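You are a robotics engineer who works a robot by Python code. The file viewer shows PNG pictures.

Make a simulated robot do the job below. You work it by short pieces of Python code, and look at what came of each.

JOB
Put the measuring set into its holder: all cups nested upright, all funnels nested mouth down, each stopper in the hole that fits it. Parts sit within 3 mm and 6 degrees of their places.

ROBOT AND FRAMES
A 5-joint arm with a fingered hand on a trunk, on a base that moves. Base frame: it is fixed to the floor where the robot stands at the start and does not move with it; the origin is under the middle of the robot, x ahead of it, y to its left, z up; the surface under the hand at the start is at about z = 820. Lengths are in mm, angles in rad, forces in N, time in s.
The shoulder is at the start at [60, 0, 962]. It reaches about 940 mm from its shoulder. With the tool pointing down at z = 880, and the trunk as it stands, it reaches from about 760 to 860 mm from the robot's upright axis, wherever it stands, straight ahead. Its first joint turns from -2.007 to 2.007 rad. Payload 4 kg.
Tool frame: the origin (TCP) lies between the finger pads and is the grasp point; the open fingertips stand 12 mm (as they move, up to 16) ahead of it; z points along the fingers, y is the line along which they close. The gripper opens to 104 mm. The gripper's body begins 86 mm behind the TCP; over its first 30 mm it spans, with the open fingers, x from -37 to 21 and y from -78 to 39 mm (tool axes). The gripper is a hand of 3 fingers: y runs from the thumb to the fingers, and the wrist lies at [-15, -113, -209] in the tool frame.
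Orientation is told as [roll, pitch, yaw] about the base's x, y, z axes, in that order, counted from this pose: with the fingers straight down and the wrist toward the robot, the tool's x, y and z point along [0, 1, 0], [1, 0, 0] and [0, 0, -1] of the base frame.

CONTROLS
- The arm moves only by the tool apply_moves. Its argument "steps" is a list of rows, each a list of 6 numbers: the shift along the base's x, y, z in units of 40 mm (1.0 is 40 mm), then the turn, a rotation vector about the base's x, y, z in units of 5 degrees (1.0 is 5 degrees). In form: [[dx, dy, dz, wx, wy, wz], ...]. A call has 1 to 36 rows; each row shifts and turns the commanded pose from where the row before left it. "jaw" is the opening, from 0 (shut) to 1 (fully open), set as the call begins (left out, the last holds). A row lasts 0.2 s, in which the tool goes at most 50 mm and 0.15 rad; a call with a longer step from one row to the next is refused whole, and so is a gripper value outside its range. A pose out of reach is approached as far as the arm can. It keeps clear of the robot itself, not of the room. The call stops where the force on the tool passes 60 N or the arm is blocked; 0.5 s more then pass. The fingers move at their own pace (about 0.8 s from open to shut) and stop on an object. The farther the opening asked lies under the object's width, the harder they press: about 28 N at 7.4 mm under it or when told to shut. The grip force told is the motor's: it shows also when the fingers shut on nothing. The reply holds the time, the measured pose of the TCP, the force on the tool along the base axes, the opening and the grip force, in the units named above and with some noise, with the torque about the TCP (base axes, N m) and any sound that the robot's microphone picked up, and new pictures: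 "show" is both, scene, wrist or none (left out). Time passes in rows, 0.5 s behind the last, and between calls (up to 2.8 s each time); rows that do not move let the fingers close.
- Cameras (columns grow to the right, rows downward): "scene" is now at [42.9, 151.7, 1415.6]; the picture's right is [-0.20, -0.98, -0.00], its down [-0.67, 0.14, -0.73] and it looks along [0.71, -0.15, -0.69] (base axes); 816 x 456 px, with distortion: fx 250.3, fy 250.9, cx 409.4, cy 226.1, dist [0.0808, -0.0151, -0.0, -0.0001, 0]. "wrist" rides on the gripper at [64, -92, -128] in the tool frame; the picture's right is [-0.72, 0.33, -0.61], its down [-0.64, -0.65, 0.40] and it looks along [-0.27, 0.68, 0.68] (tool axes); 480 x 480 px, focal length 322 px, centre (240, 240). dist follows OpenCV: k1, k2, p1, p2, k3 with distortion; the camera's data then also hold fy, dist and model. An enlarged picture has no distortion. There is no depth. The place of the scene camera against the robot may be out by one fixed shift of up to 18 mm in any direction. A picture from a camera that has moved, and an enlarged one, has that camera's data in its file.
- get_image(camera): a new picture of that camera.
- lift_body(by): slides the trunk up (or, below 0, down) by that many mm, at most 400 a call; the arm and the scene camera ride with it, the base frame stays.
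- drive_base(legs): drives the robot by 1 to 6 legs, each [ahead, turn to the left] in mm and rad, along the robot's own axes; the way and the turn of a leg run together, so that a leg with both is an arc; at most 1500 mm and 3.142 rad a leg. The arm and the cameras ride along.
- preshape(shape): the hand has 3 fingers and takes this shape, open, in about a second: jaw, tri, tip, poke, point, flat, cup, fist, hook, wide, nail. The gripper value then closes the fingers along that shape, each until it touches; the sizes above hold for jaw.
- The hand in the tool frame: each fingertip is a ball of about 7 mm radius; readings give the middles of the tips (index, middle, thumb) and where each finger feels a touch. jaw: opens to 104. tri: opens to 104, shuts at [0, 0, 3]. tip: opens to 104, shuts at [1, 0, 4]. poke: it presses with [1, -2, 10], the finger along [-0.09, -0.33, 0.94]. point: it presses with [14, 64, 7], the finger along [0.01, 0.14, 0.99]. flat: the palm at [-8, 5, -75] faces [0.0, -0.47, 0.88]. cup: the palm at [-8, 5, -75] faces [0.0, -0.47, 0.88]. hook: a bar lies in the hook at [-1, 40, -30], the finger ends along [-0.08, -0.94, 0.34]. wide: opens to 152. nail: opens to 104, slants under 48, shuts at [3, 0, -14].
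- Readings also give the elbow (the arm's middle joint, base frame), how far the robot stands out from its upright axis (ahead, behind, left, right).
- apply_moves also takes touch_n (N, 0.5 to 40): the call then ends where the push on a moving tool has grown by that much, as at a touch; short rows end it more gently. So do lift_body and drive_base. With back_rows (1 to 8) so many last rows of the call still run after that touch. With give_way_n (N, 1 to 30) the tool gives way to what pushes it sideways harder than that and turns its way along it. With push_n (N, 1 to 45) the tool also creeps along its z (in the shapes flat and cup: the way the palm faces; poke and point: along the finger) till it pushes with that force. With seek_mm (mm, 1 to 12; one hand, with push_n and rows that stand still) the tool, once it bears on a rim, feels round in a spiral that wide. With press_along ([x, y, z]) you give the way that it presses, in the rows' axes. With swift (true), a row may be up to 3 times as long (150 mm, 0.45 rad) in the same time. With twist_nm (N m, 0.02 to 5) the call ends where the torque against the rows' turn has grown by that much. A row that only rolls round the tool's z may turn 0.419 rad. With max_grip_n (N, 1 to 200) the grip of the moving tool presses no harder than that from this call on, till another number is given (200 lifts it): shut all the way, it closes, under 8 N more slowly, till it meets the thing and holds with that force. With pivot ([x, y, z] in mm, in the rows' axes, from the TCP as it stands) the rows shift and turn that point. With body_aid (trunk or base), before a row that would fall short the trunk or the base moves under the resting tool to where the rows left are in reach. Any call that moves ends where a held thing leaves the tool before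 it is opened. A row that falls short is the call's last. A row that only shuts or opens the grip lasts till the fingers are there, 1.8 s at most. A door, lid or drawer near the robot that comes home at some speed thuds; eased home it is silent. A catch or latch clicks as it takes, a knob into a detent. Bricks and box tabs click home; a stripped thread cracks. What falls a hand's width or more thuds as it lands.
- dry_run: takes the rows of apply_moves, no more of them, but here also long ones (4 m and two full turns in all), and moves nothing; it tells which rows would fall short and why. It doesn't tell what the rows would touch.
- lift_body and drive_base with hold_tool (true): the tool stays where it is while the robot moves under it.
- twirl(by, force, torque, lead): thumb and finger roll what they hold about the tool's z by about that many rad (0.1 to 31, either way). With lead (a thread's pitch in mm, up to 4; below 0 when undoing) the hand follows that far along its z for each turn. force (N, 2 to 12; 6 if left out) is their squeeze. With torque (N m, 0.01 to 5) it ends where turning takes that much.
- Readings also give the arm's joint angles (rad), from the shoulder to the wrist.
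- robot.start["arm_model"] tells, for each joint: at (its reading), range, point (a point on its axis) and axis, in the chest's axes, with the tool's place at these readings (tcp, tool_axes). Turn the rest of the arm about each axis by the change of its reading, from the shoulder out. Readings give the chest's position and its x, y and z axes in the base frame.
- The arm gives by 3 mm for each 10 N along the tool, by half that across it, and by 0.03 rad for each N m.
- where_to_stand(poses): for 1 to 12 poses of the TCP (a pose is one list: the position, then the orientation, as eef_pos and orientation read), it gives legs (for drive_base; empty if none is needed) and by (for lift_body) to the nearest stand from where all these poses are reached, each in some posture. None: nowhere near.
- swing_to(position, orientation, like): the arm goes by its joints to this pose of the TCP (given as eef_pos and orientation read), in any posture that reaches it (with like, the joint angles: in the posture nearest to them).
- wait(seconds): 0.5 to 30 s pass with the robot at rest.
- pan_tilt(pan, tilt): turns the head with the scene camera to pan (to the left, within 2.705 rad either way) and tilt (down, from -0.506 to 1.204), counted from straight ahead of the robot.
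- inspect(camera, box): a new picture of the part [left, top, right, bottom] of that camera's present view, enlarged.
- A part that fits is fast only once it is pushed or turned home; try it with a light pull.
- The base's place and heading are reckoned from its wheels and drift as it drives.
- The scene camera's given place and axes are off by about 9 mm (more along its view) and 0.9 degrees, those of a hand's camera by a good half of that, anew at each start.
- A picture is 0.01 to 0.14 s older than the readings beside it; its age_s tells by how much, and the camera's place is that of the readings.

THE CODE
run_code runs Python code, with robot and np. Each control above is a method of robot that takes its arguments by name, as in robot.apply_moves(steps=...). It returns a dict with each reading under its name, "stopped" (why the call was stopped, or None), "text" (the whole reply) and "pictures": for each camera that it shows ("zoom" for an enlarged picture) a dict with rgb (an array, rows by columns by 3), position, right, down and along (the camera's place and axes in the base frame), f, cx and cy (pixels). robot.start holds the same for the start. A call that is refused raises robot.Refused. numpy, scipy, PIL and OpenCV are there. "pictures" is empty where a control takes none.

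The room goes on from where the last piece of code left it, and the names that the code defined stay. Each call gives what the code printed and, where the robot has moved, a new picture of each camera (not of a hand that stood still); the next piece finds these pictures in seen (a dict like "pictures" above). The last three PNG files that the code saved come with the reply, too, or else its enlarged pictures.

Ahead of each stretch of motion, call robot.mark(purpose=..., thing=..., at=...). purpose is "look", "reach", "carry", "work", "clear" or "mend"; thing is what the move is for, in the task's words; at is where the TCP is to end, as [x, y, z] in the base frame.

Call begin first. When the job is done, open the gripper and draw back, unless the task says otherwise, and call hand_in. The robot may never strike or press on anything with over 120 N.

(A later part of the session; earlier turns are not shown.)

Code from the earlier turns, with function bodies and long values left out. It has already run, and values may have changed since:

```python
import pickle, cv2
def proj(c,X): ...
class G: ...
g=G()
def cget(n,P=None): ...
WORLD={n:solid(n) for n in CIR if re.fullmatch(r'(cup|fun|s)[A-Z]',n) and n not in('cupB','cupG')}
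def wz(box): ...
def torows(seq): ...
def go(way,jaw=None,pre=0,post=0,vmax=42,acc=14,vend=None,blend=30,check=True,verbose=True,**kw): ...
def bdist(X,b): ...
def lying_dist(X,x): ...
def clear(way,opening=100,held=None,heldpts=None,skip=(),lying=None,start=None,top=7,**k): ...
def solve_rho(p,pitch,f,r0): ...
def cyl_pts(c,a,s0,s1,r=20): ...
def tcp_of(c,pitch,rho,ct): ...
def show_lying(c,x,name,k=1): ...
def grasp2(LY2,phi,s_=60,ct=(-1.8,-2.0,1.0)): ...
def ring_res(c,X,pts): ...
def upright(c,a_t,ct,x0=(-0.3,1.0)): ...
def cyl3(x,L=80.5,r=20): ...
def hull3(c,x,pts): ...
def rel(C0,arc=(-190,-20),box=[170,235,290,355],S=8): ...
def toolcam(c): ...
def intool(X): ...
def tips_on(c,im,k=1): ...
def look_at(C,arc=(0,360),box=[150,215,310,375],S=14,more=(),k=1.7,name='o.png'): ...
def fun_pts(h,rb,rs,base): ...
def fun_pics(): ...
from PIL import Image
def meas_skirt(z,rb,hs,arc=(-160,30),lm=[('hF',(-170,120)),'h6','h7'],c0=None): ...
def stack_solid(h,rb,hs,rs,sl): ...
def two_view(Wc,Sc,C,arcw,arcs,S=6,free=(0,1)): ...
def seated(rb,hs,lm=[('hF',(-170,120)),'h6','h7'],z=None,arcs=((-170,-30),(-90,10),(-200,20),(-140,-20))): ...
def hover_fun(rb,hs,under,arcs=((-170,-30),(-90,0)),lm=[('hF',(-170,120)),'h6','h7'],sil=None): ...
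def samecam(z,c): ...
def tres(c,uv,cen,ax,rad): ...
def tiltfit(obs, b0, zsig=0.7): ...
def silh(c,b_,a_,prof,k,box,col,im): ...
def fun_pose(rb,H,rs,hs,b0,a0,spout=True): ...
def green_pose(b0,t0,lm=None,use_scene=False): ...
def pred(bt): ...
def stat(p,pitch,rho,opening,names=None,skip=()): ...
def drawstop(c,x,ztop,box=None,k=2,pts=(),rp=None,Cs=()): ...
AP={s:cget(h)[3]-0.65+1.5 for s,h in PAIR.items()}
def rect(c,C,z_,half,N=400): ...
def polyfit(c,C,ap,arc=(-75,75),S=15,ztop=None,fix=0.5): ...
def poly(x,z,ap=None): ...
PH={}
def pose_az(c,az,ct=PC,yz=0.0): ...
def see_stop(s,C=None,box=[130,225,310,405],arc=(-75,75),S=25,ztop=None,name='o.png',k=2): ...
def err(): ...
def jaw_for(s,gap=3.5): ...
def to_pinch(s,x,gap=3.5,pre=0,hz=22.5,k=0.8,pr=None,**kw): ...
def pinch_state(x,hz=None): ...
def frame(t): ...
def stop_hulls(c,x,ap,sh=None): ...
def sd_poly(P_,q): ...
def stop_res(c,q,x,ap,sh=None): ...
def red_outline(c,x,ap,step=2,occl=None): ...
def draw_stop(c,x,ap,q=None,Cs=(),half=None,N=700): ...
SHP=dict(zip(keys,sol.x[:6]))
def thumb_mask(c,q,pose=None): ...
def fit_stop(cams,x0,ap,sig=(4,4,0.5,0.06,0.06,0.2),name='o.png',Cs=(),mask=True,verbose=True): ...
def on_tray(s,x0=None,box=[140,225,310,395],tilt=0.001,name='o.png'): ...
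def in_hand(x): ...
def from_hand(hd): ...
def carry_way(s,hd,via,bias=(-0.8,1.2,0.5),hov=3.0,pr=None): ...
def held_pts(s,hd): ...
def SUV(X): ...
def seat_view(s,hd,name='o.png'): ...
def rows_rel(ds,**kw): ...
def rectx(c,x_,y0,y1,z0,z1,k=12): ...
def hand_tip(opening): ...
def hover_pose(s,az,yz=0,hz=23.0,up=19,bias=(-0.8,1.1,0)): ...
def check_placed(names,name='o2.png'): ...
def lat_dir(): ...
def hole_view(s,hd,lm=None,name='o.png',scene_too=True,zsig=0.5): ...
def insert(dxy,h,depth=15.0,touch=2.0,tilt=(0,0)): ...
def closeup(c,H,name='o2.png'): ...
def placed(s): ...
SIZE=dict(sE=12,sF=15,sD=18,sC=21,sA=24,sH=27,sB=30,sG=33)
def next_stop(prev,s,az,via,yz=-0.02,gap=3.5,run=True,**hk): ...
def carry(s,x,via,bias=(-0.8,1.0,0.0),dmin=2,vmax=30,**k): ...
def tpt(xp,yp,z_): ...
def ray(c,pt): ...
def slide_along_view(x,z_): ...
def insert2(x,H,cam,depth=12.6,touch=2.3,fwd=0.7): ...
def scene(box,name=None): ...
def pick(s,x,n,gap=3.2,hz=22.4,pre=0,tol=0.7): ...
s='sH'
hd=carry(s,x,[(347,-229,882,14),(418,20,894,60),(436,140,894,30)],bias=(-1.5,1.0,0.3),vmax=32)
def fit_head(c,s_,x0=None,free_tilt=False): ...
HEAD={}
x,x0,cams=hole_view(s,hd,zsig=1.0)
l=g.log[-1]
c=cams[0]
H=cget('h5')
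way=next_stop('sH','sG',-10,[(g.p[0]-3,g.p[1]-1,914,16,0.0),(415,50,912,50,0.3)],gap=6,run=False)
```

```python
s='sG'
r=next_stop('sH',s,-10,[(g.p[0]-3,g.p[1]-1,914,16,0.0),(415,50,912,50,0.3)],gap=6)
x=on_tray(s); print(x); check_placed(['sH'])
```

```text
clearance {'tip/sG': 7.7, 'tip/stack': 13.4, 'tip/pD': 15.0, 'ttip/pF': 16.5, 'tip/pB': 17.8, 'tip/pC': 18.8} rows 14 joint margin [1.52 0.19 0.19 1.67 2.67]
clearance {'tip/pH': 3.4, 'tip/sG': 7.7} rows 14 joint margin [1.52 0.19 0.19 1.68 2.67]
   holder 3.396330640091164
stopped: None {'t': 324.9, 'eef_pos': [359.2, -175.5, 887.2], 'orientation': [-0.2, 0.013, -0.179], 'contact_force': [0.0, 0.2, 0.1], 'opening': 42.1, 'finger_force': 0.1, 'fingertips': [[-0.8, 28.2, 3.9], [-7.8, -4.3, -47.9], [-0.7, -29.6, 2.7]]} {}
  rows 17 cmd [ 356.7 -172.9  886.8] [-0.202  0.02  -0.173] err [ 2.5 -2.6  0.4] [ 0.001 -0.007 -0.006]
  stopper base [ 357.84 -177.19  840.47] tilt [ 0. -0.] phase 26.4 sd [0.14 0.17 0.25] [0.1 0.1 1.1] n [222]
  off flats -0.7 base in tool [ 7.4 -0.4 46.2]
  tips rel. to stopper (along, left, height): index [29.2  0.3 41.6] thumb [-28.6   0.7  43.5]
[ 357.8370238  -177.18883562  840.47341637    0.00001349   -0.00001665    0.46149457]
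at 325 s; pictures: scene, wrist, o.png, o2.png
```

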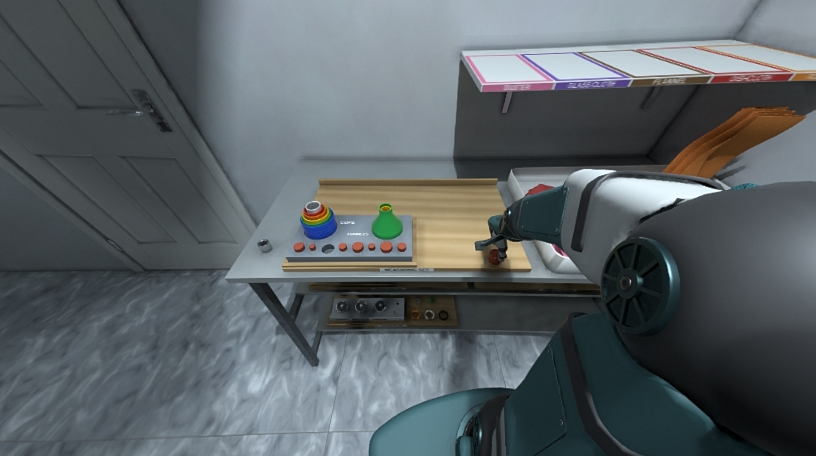

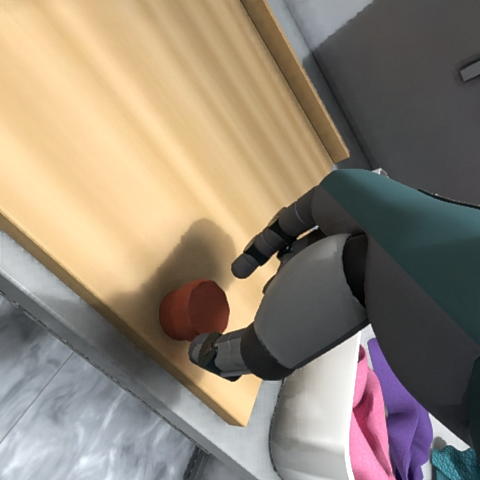

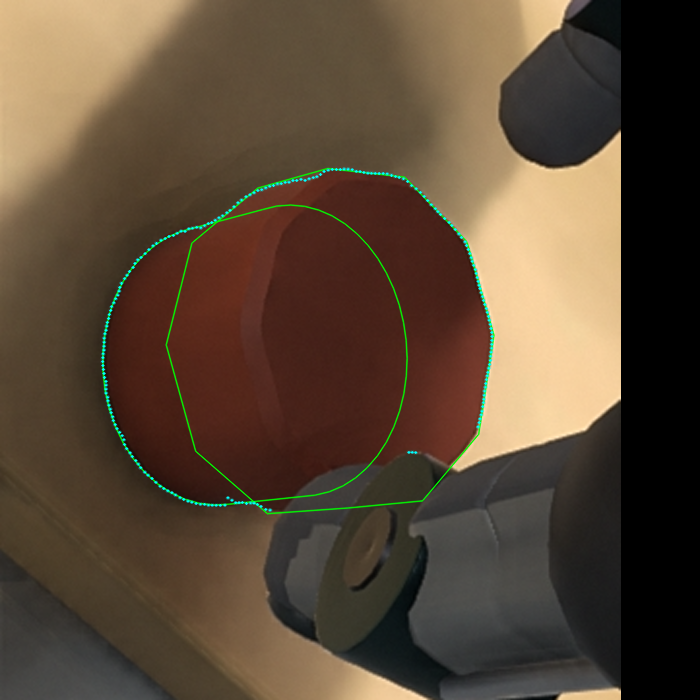

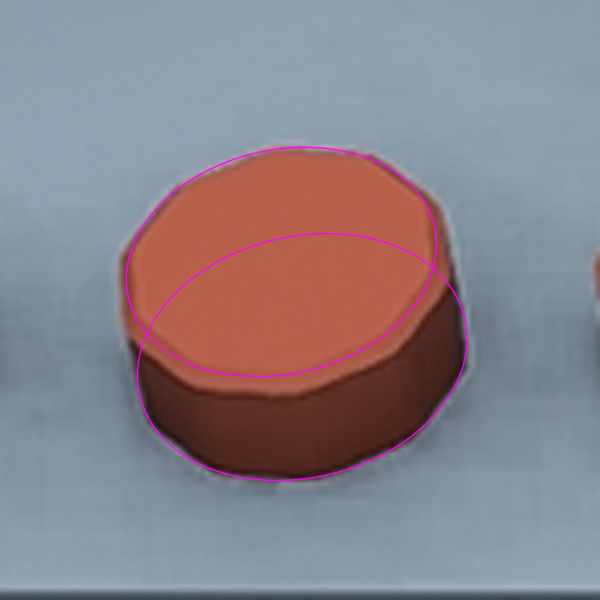

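```python
way=[[*(g.p+[0,0,-21]),g.pitch,0,g.rho]]
print(clear(way,2*(AP[s]+3.2),top=6))
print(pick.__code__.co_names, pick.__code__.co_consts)
c=toolcam(wz([100,230,300,430]))
Image.fromarray(c['rgb']).save('o.png')
S=scene([470,230,540,280]);Image.fromarray(S['rgb']).save('o2.png')
```

```text
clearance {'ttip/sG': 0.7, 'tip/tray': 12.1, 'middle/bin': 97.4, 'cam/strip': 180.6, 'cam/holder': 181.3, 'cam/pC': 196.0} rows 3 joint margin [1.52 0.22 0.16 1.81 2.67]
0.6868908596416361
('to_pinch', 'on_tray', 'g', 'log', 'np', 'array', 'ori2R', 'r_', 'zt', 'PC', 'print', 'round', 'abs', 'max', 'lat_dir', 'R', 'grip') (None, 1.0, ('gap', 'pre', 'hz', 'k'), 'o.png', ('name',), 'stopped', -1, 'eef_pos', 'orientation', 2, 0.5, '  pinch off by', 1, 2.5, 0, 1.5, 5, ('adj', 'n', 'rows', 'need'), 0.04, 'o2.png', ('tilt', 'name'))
at 325 s; pictures: o.png, o2.png
```

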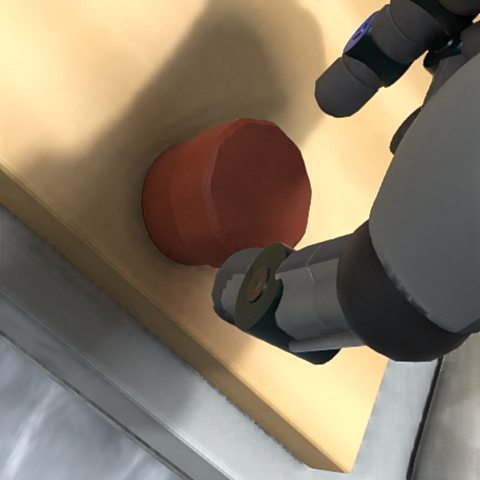

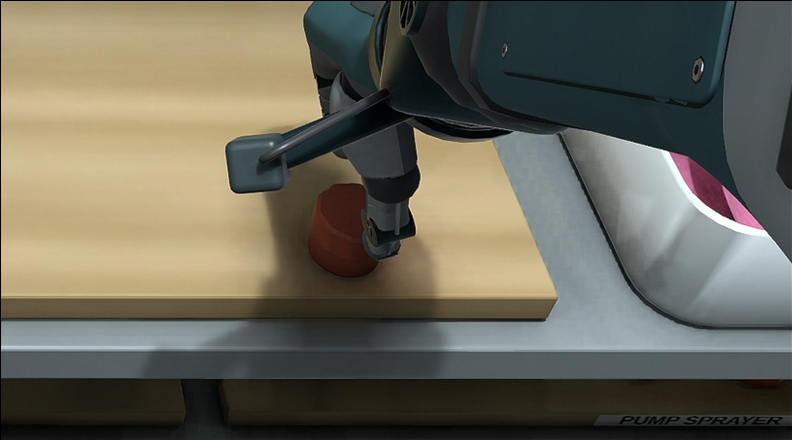

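```python
x=pick(s,x,4.0,gap=3.2,hz=22.0); print(x)
```

```text
stopped: None {'t': 326.4, 'eef_pos': [355.7, -175.5, 866.1], 'orientation': [-0.201, 0.013, -0.179], 'contact_force': [0.2, 0.4, -0.2], 'opening': 42.1, 'finger_force': 0.1, 'fingertips': [[-0.8, 28.2, 3.9], [-7.8, -4.3, -47.9], [-0.7, -29.6, 2.7]]} {}
  rows 5 cmd [ 354.9 -173.9  866.4] [-0.202  0.02  -0.177] err [ 0.8 -1.6 -0.3] [-0.    -0.007 -0.002]
  stopper base [ 356.2  -176.22  839.44] tilt [-0. -0.] phase 26.3 sd [0.15 0.17 0.23] [0.1 0.1 1.2] n [216]
  off flats -0.6 base in tool [ 4.7  1.  26.2]
  tips rel. to stopper (along, left, height): index [27.5 -0.9 20.5] thumb [-30.3  -0.6  22.4]
  pinch off by [-0.   0.  -0.4]
stopped: None {'t': 328.2, 'eef_pos': [355.7, -175.3, 866.0], 'orientation': [-0.2, 0.013, -0.179], 'contact_force': [0.4, -0.1, 0.2], 'opening': 30.4, 'finger_force': 4.3, 'fingertips': [[-0.2, 23.4, 3.4], [-8.0, -2.9, -53.5], [0.1, -25.3, 3.4]]} {'mean force': [0.15, -0.19, 0.11], 'touch': [[1.0, 17.7, 4.3], None, [-0.8, -18.9, 3.2]]}
  rows 6 cmd [ 354.9 -173.9  866.4] [-0.202  0.02  -0.177] err [ 0.8 -1.4 -0.4] [ 0.001 -0.007 -0.002]
  stopper base [ 355.08 -175.61  839.96] tilt [ 0.9 -2.2] phase 29.0 sd [0.29 0.31 0.29] [0.8 0.9 1.3] n [202]
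  off flats -3.3 base in tool [ 4.8 -0.2 25.6]
  tips rel. to stopper (along, left, height): index [23.9 -0.5 20.9] thumb [-24.8  -0.2  21.4]
[ 355.07778467 -175.61173424  839.95763377    0.01493643   -0.03811496    0.5062575 ]
at 328 s; pictures: scene, wrist, o.png, o2.png
```

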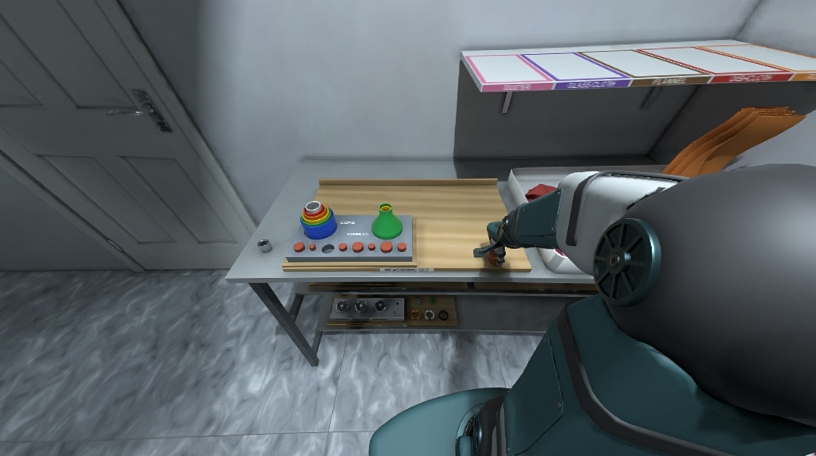

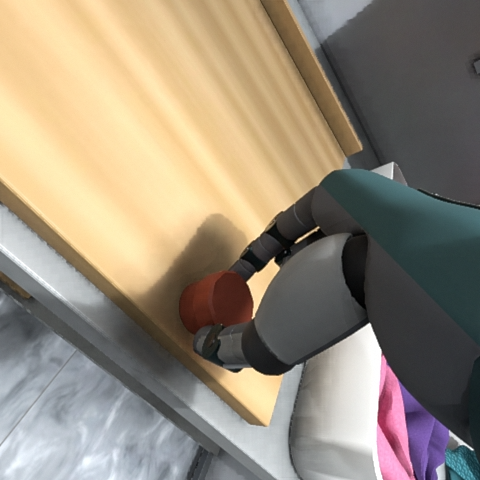

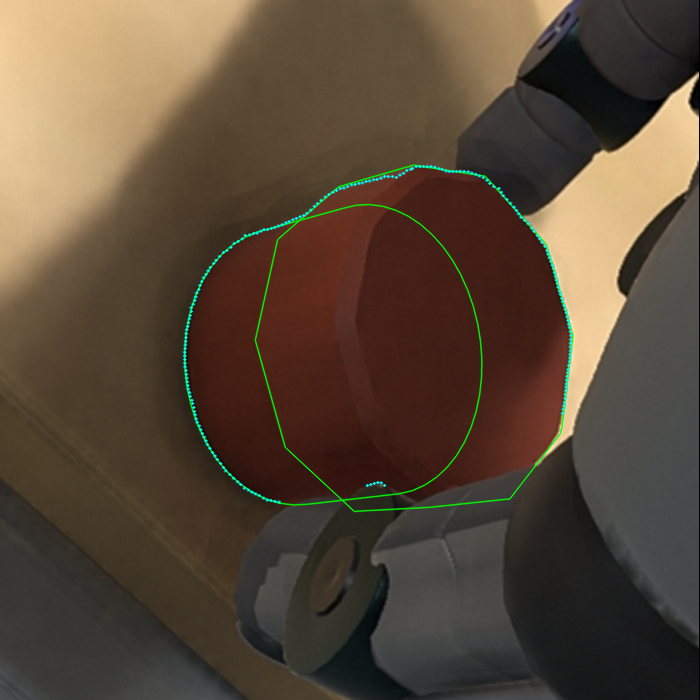

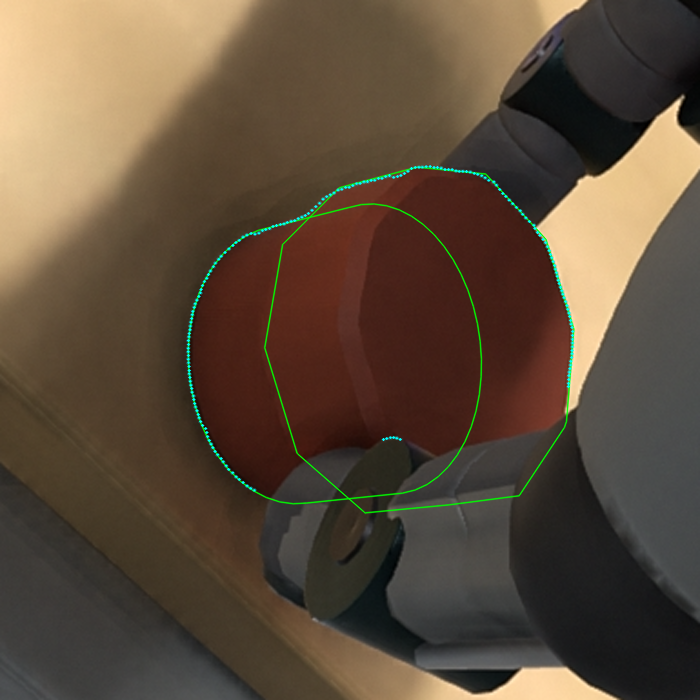

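```python
x=on_tray(s,x0=x,tilt=0.008); print(x)
hd=in_hand(x); W0=WORLD.pop(s,None)
via=[(x[0]+1,x[1]+2,882,14),(418,20,895,60),(447,200,895,40),(464,266,895,12)]
way=carry_way(s,hd,via,bias=(-1.5,1.0,0.3))
print(np.round(way,3))
print(clear(way,2*AP[s],heldpts=held_pts(s,hd),vmax=32,acc=9,top=10,skip=('tray',)))
print(cget('h3'),cget('h4'),cget('h2'))
```

```text
stopper base [ 355.39 -176.07  839.75] tilt [-0.1 -0.3] phase 27.9 sd [0.18 0.2  0.25] [0.4 0.4 1.3] n [203]
  off flats -2.1 base in tool [ 4.4  0.2 25.9]
  tips rel. to stopper (along, left, height): index [23.5 -0.1 20.9] thumb [-25.2   0.2  21.4]
[ 355.3861588  -176.06646933  839.75101696   -0.001657     -0.00548628    0.48626252]
[[ 356.886 -173.28   908.246   -0.007   14.      -0.336]
 [ 418.076   20.929  921.246   -0.007   60.      -0.336]
 [ 446.743  200.896  921.246   -0.007   40.      -0.336]
 [ 463.656  266.866  921.246   -0.007   12.      -0.336]
 [ 466.243  279.683  921.546   -0.007    8.      -0.336]
 [ 466.243  279.683  900.307   -0.007    0.      -0.336]]
clearance {'held/holder': 3.3, 'held/pC': 10.6, 'held/pH': 10.7, 'held/pD': 10.7, 'held/pB': 10.7, 'held/pF': 10.8, 'tip/pE': 11.3, 'ttip/pD': 13.2, 'held/pE': 13.7, 'held/stack': 13.9} rows 21 joint margin [1.43 0.19 0.16 1.64 2.67]
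3.340792006162019
[468.10240168 277.82330255 870.76149553  17.14251548] [459.16563811 235.53448612 870.76149553   9.62251409] [476.41823446 317.227      870.76149553   6.66912095]
at 328 s; pictures: o.png
```

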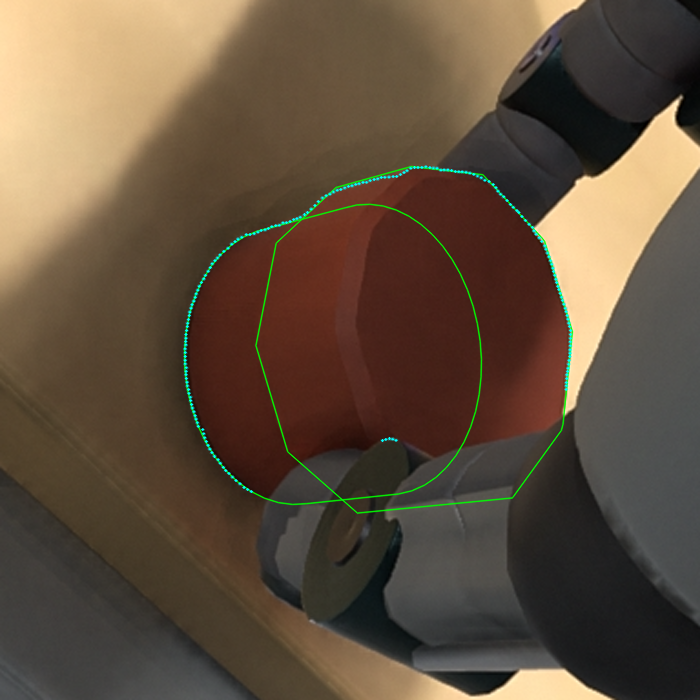

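```python
hd=carry(s,x,[(x[0]+1,x[1]+2,882,14),(418,20,895,60),(446,190,895,40)],bias=(-1.5,1.0,0.3),vmax=32)
x,x0,cams=hole_view(s,hd,force=[('h3',(-45,25))])
closeup(cams[0],cget('h3'))
```

```text
clearance {'held/holder': 3.3, 'held/pC': 10.6, 'held/pH': 10.7, 'held/pB': 10.7, 'held/pF': 10.7, 'held/pD': 10.8, 'tip/pE': 11.3, 'ttip/pD': 13.2} rows 21 joint margin [1.43 0.19 0.16 1.63 2.67]
stopped: None {'t': 332.8, 'eef_pos': [468.3, 278.4, 900.4], 'orientation': [-0.203, 0.013, 0.781], 'contact_force': [-0.1, 0.0, -0.2], 'opening': 30.3, 'finger_force': 4.5, 'fingertips': [[0.1, 22.1, 3.9], [-8.0, -2.7, -54.3], [0.1, -25.3, 3.4]]} {'touch': [[0.8, 18.2, 3.3], None, [0.1, -18.8, 2.8]]}
  rows 21 cmd [466.2 279.7 900.3] [-0.202  0.02   0.788] err [ 2.1 -1.3  0.1] [ 0.004 -0.006 -0.007]
   lm h3 [-0.3 -1.2  0.   0.3] 23 0.21
   pose corr [ 0.27 -1.03  0.19] [0.0006 0.0002 0.    ]
  predicted offset [0.36 0.17 4.28] [ 0.1 -0.1]
  stopper base [468.07 277.59 874.41] tilt [2.8 0.9] phase 15.4 sd [0.45 0.13 0.31] [1.2 0.4 1.2] n [304]
  wrist offset [-0.03 -0.23  3.65]
at 333 s; pictures: scene, wrist, o.png, o2.png
```

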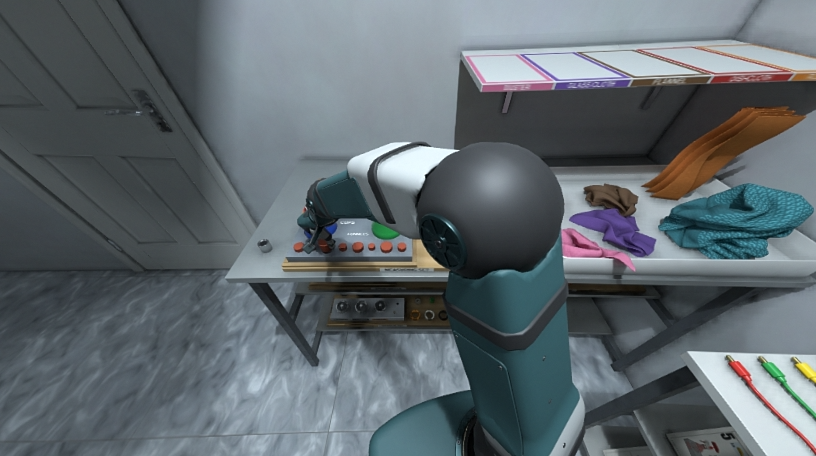

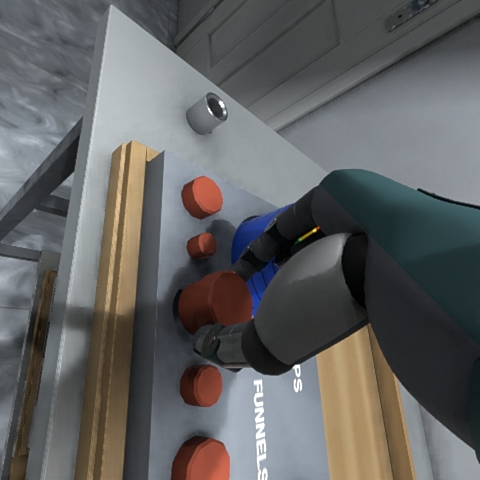

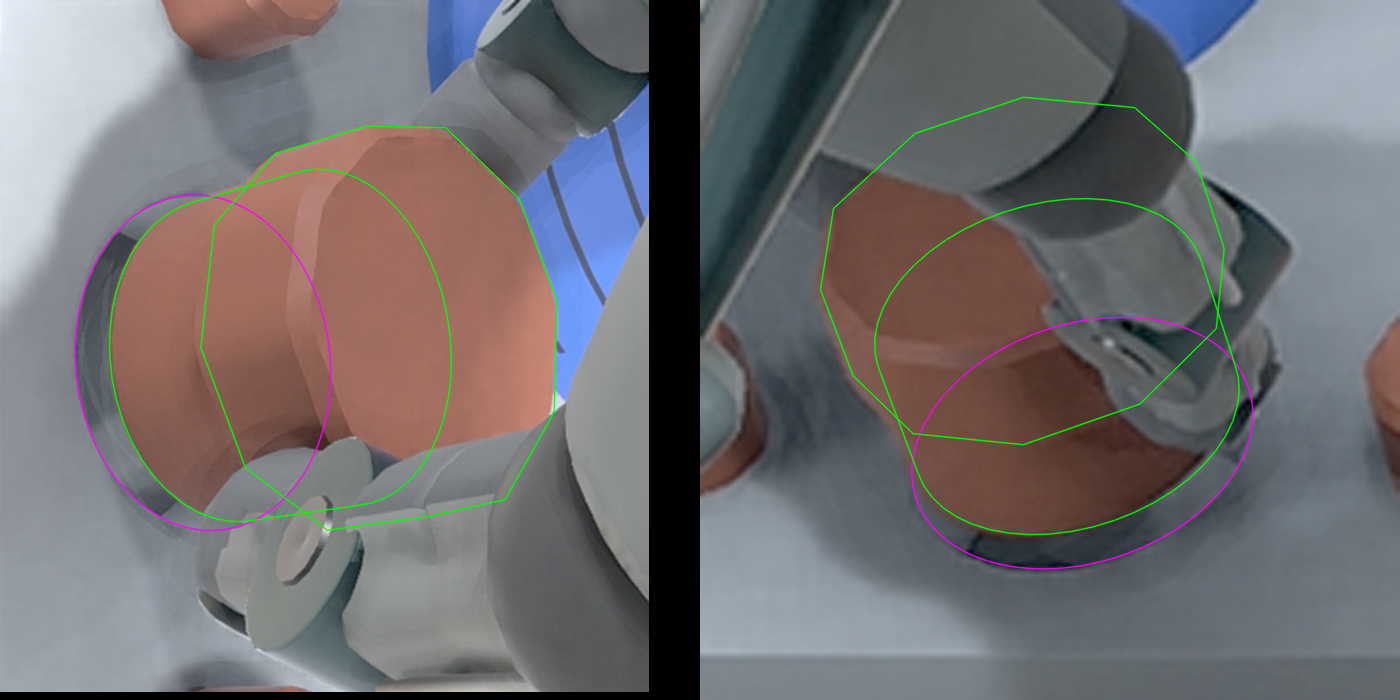

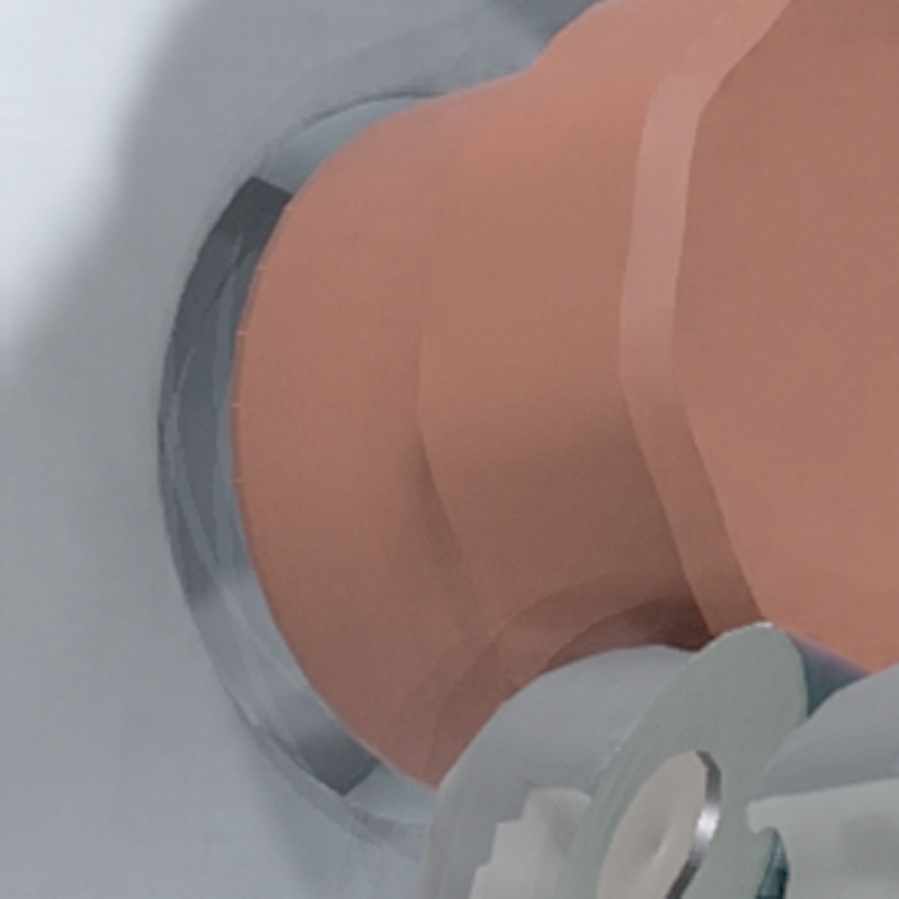

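```python
c=cams[0];H=cget('h3')
cen=proj(c,H[:3])[0];ppm=c['f']/np.linalg.norm(H[:3]-c['position']);m=(H[3]+5)*ppm;k=450/m
im=np.array(Image.open('o2.png')).copy()
th=np.linspace(0,2*np.pi,73)
def dots(P,col):
    uv=(proj(c,P)-(cen-m))*k
    for u,v in uv: cv2.circle(im,(int(round(u)),int(round(v))),2,col,-1)
    return uv
uvh=dots(H[:3]+H[3]*np.c_[np.cos(th),np.sin(th),0*th],(255,0,255))
rp=AP[s]-SHP['dr']
uvp=dots(x[:3]+rp*np.c_[np.cos(th),np.sin(th),0*th],(0,255,0))
Image.fromarray(im).save('o.png');print(k*ppm,rp,H[3],c['position'],uvh.min(0),uvh.max(0))
for nm,d in (('+x',[1,0,0]),('+y',[0,1,0]),('-z',[0,0,-1])):
    print(nm,((proj(c,H[:3]+np.array(d))[0]-proj(c,H[:3])[0])*k).round(1))
```

```text
20.3228942230102 16.34186711067511 17.142515483375213 [ 332.66490241  276.00251014 1028.3027055 ] [154.09616817  92.8852634 ] [712.15293227 825.22735795]
+x [15.8 -2.8]
+y [ -3.1 -21.1]
-z [-13.6   2.6]
at 333 s; pictures: o.png
```

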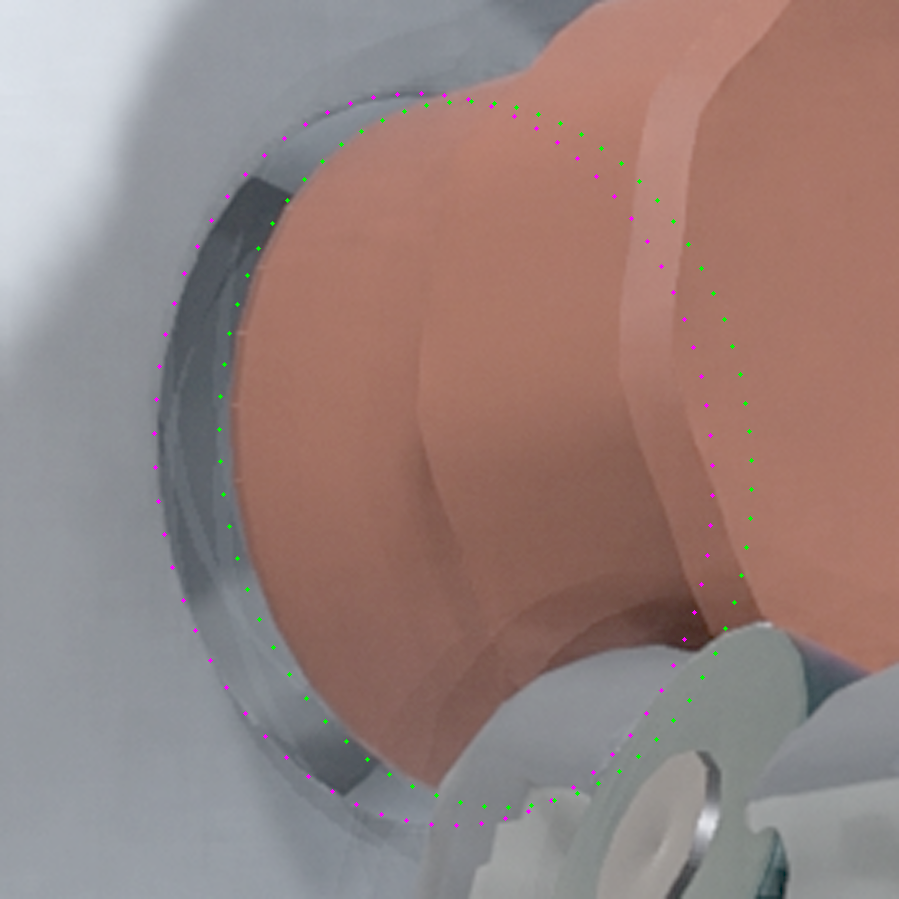

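```python
H=cget('h3');xm=x.copy();xm[:3]=H[:3]+[0.2,-0.05,3.95];xm[3:5]=np.radians([1.0,0.3])
r=insert2(xm,H,cams[0],fwd=0.25,depth=12.2)
seat_view(s,hd)
```

```text
[[-0.12, 0.03, -1.53], [-0.08, 0.02, -1.53], [0.25, 0.0, -1.9], [-0.11, -0.02, -2.6], [-0.22, -0.04, -3.4], [-0.22, -0.04, -3.3], [0.0, 0.0, -1.9]]
stopped: stopped in row 5: the force on the tool changed by as much as was asked; the commanded pose now lies on the row's line, as far along as the tool got {'t': 334.4, 'eef_pos': [466.8, 277.1, 895.8], 'orientation': [-0.201, 0.013, 0.781], 'contact_force': [0.3, -0.9, 0.4], 'opening': 30.3, 'finger_force': 4.5, 'fingertips': [[0.1, 23.3, 3.6], [-8.0, -2.7, -54.3], [0.4, -23.4, 2.9]]} {'touch': [[0.4, 17.4, 4.3], None, [0.0, -18.0, 3.3]]}
  moved [ 0.1  0.1 -4.5] err [ 0.4 -2.7  0. ]
  depth 0.6
  base by readings, from hole [-0.8 -1.4 -1.2]
at 334 s; pictures: scene, wrist, o.png
```

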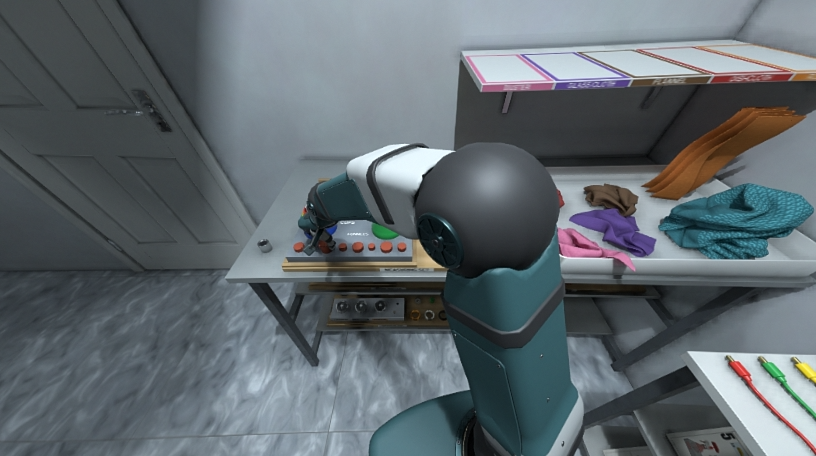

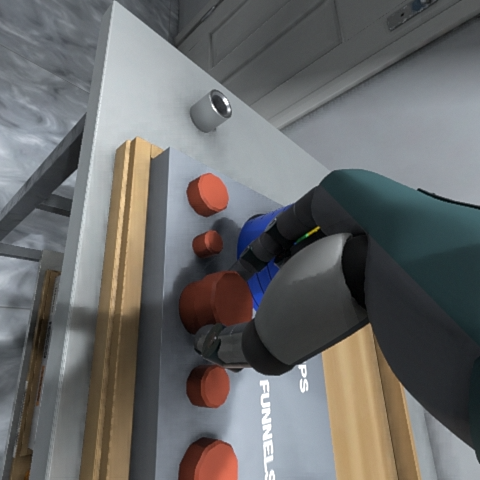

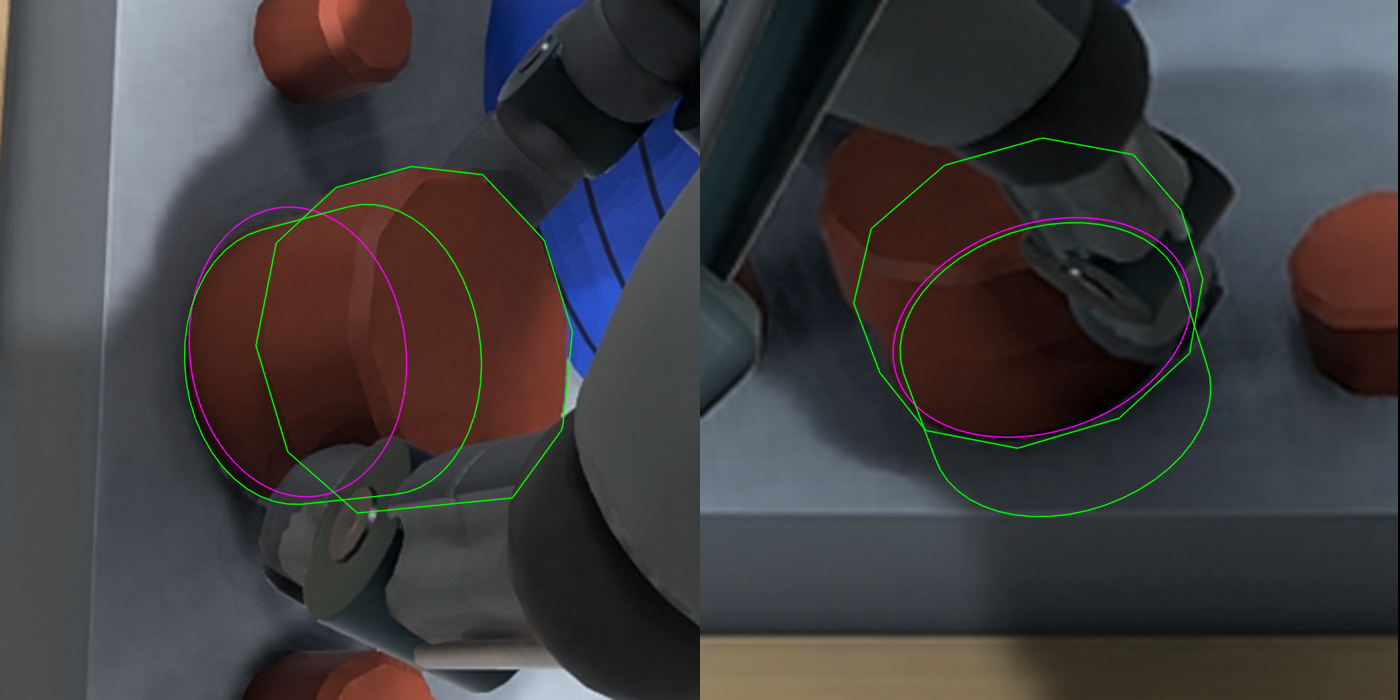

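```python
cam_prev=cams[0]
x,x0,cams=hole_view(s,hd,zsig=1.0,force=[('h3',(-45,25))])
closeup(cams[0],cget('h3'))
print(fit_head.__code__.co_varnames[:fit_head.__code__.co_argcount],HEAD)
```

```text
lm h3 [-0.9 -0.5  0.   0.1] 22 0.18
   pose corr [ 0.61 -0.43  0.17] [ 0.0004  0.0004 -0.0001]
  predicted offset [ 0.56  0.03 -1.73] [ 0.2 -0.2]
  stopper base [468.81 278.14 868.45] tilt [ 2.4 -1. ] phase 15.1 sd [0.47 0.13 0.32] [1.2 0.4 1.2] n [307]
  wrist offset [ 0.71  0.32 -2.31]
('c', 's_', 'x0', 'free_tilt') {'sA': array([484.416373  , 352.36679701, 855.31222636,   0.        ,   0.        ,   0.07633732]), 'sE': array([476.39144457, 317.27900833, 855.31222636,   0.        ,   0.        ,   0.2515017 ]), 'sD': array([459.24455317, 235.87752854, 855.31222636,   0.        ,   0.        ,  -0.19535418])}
at 334 s; pictures: o.png, o2.png
```

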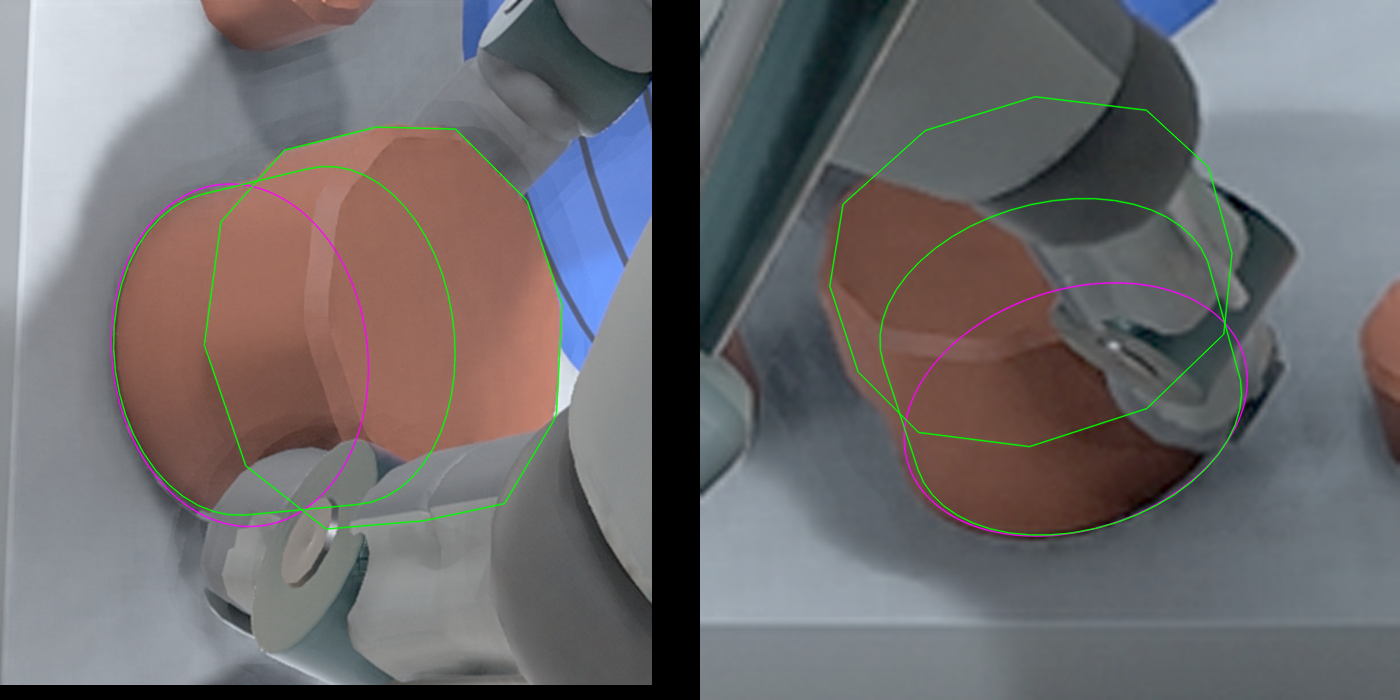

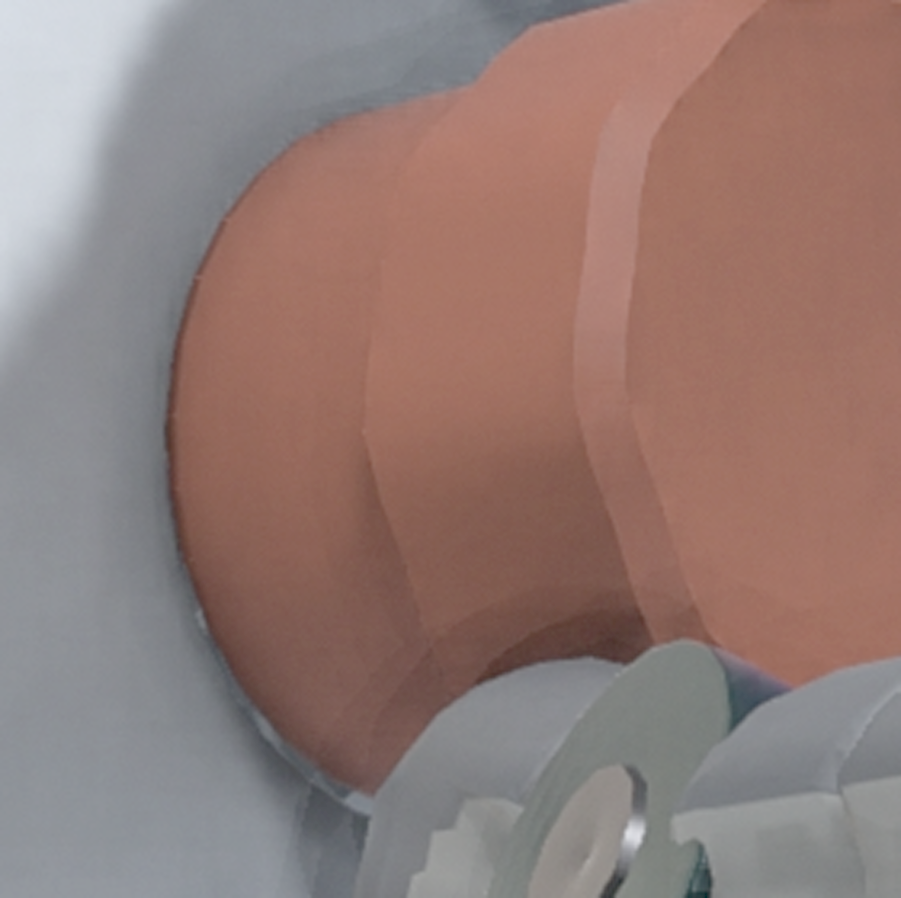

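```python
robot.mark(purpose='carry',thing='stopper (33 mm)',at=[466.7,276.4,884.7])
r=rows_rel([[-0.15,-0.7,0.3],[-0.05,-0.1,-1.8],[0,0,-3],[0,0,-3.3],[0,0,-3.0]],touch_n=2.3)
seat_view(s,hd)
```

```text
stopped: stopped in row 4: the force on the tool changed by as much as was asked; the commanded pose now lies on the row's line, as far along as the tool got {'t': 335.7, 'eef_pos': [468.0, 278.0, 895.1], 'orientation': [-0.202, 0.013, 0.781], 'contact_force': [-0.3, 1.0, -0.4], 'opening': 30.2, 'finger_force': 4.4, 'fingertips': [[-0.8, 23.2, 4.1], [-8.0, -2.7, -54.3], [1.1, -23.7, 2.5]]} {'touch': [[1.1, 18.1, 4.5], None, [1.3, -18.1, 3.2]]}
  moved [-0.2 -0.8 -0.7] err [ 1.8 -1.   0. ]
  base by readings, from hole [ 0.4 -0.6 -1.9]
at 336 s; pictures: scene, wrist, o.png
```

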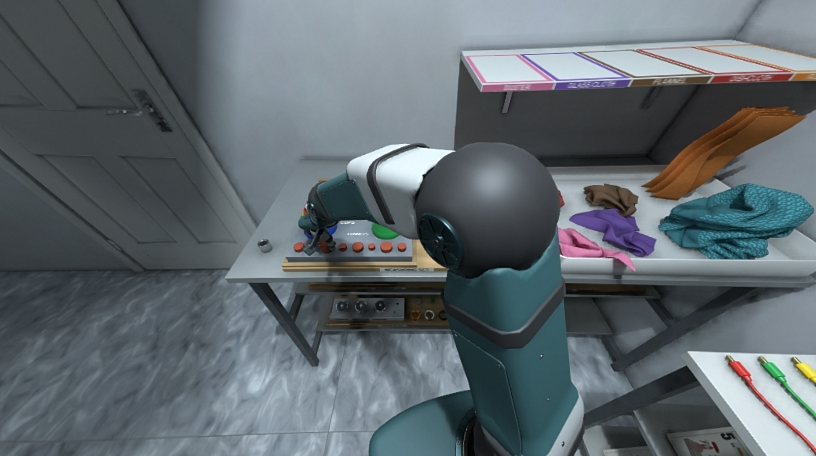

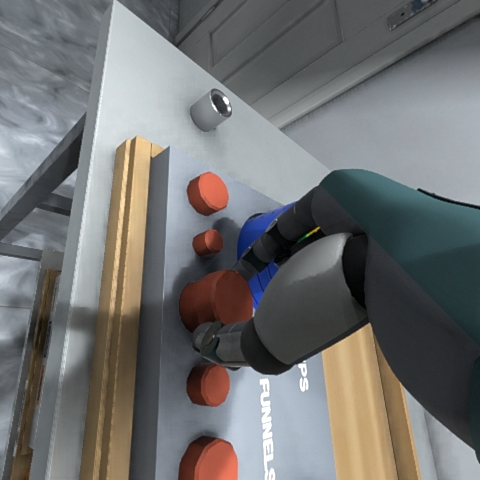

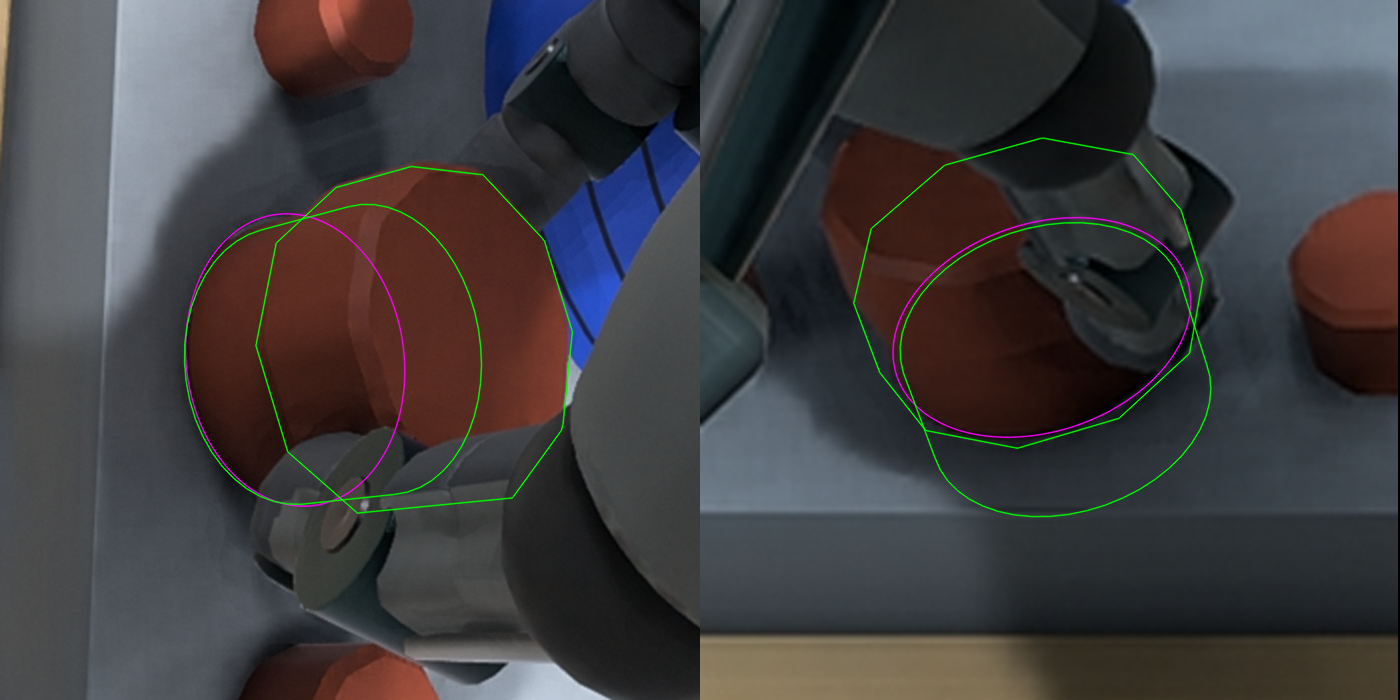

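```python
x,x0,cams=hole_view(s,hd,zsig=1.0,force=[('h3',(-45,25))])
closeup(cams[0],cget('h3'))
print(g.log[-1]['text'])
```

```text
lm h3 [-0.3 -1.8  0.   0.1] 23 0.13
   pose corr [ 0.02 -1.58  0.14] [0.0006 0.     0.    ]
  predicted offset [ 0.42 -0.53 -1.83] [ 0.1 -0.2]
  stopper base [468.77 277.67 868.45] tilt [ 2.6 -0. ] phase 11.5 sd [0.44 0.13 0.31] [1.1 0.4 1.3] n [277]
  wrist offset [ 0.67 -0.15 -2.32]
t: 335.7
eef_pos: [468.0, 278.0, 895.1]
orientation: [-0.202, 0.013, 0.781]
contact_force: [-0.3, 1.0, -0.4]
ft_torque: [0.01, 0.02, 0.02]
opening: 30.2
finger_force: 4.4
shape: tip
fingertips: [[-0.8, 23.2, 4.1], [-8.0, -2.7, -54.3], [1.1, -23.7, 2.5]]
touch: [[1.1, 18.1, 4.5], -, [1.3, -18.1, 3.2]]
joint angles: [-0.517, 0.283, 0.0, 1.899, 0.0, 0.302, -0.333]
elbow: [97.4, 64.3, 1276.7]
joints allow a turn about the tool's z of: [0.0, 0.0]
trunk travel left (down, up): [-475.0, 515.0]
robot x, y, heading: [-73.1, 0.7, -0.001]
stands out: [579.0, 286.0, 332.0, 326.0]
chest position: [-74.7, -0.8, 961.7]
chest axes: [[1.0, 0.0013, -0.0001], [-0.0013, 1.0, -0.0001], [0.0001, 0.0001, 1.0]]
head pan, tilt: [-0.202, 0.757]
stopped in row 4: the force on the tool changed by as much as was asked; the commanded pose now lies on the row's line, as far along as the tool got
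at 336 s; pictures: o.png, o2.png
```

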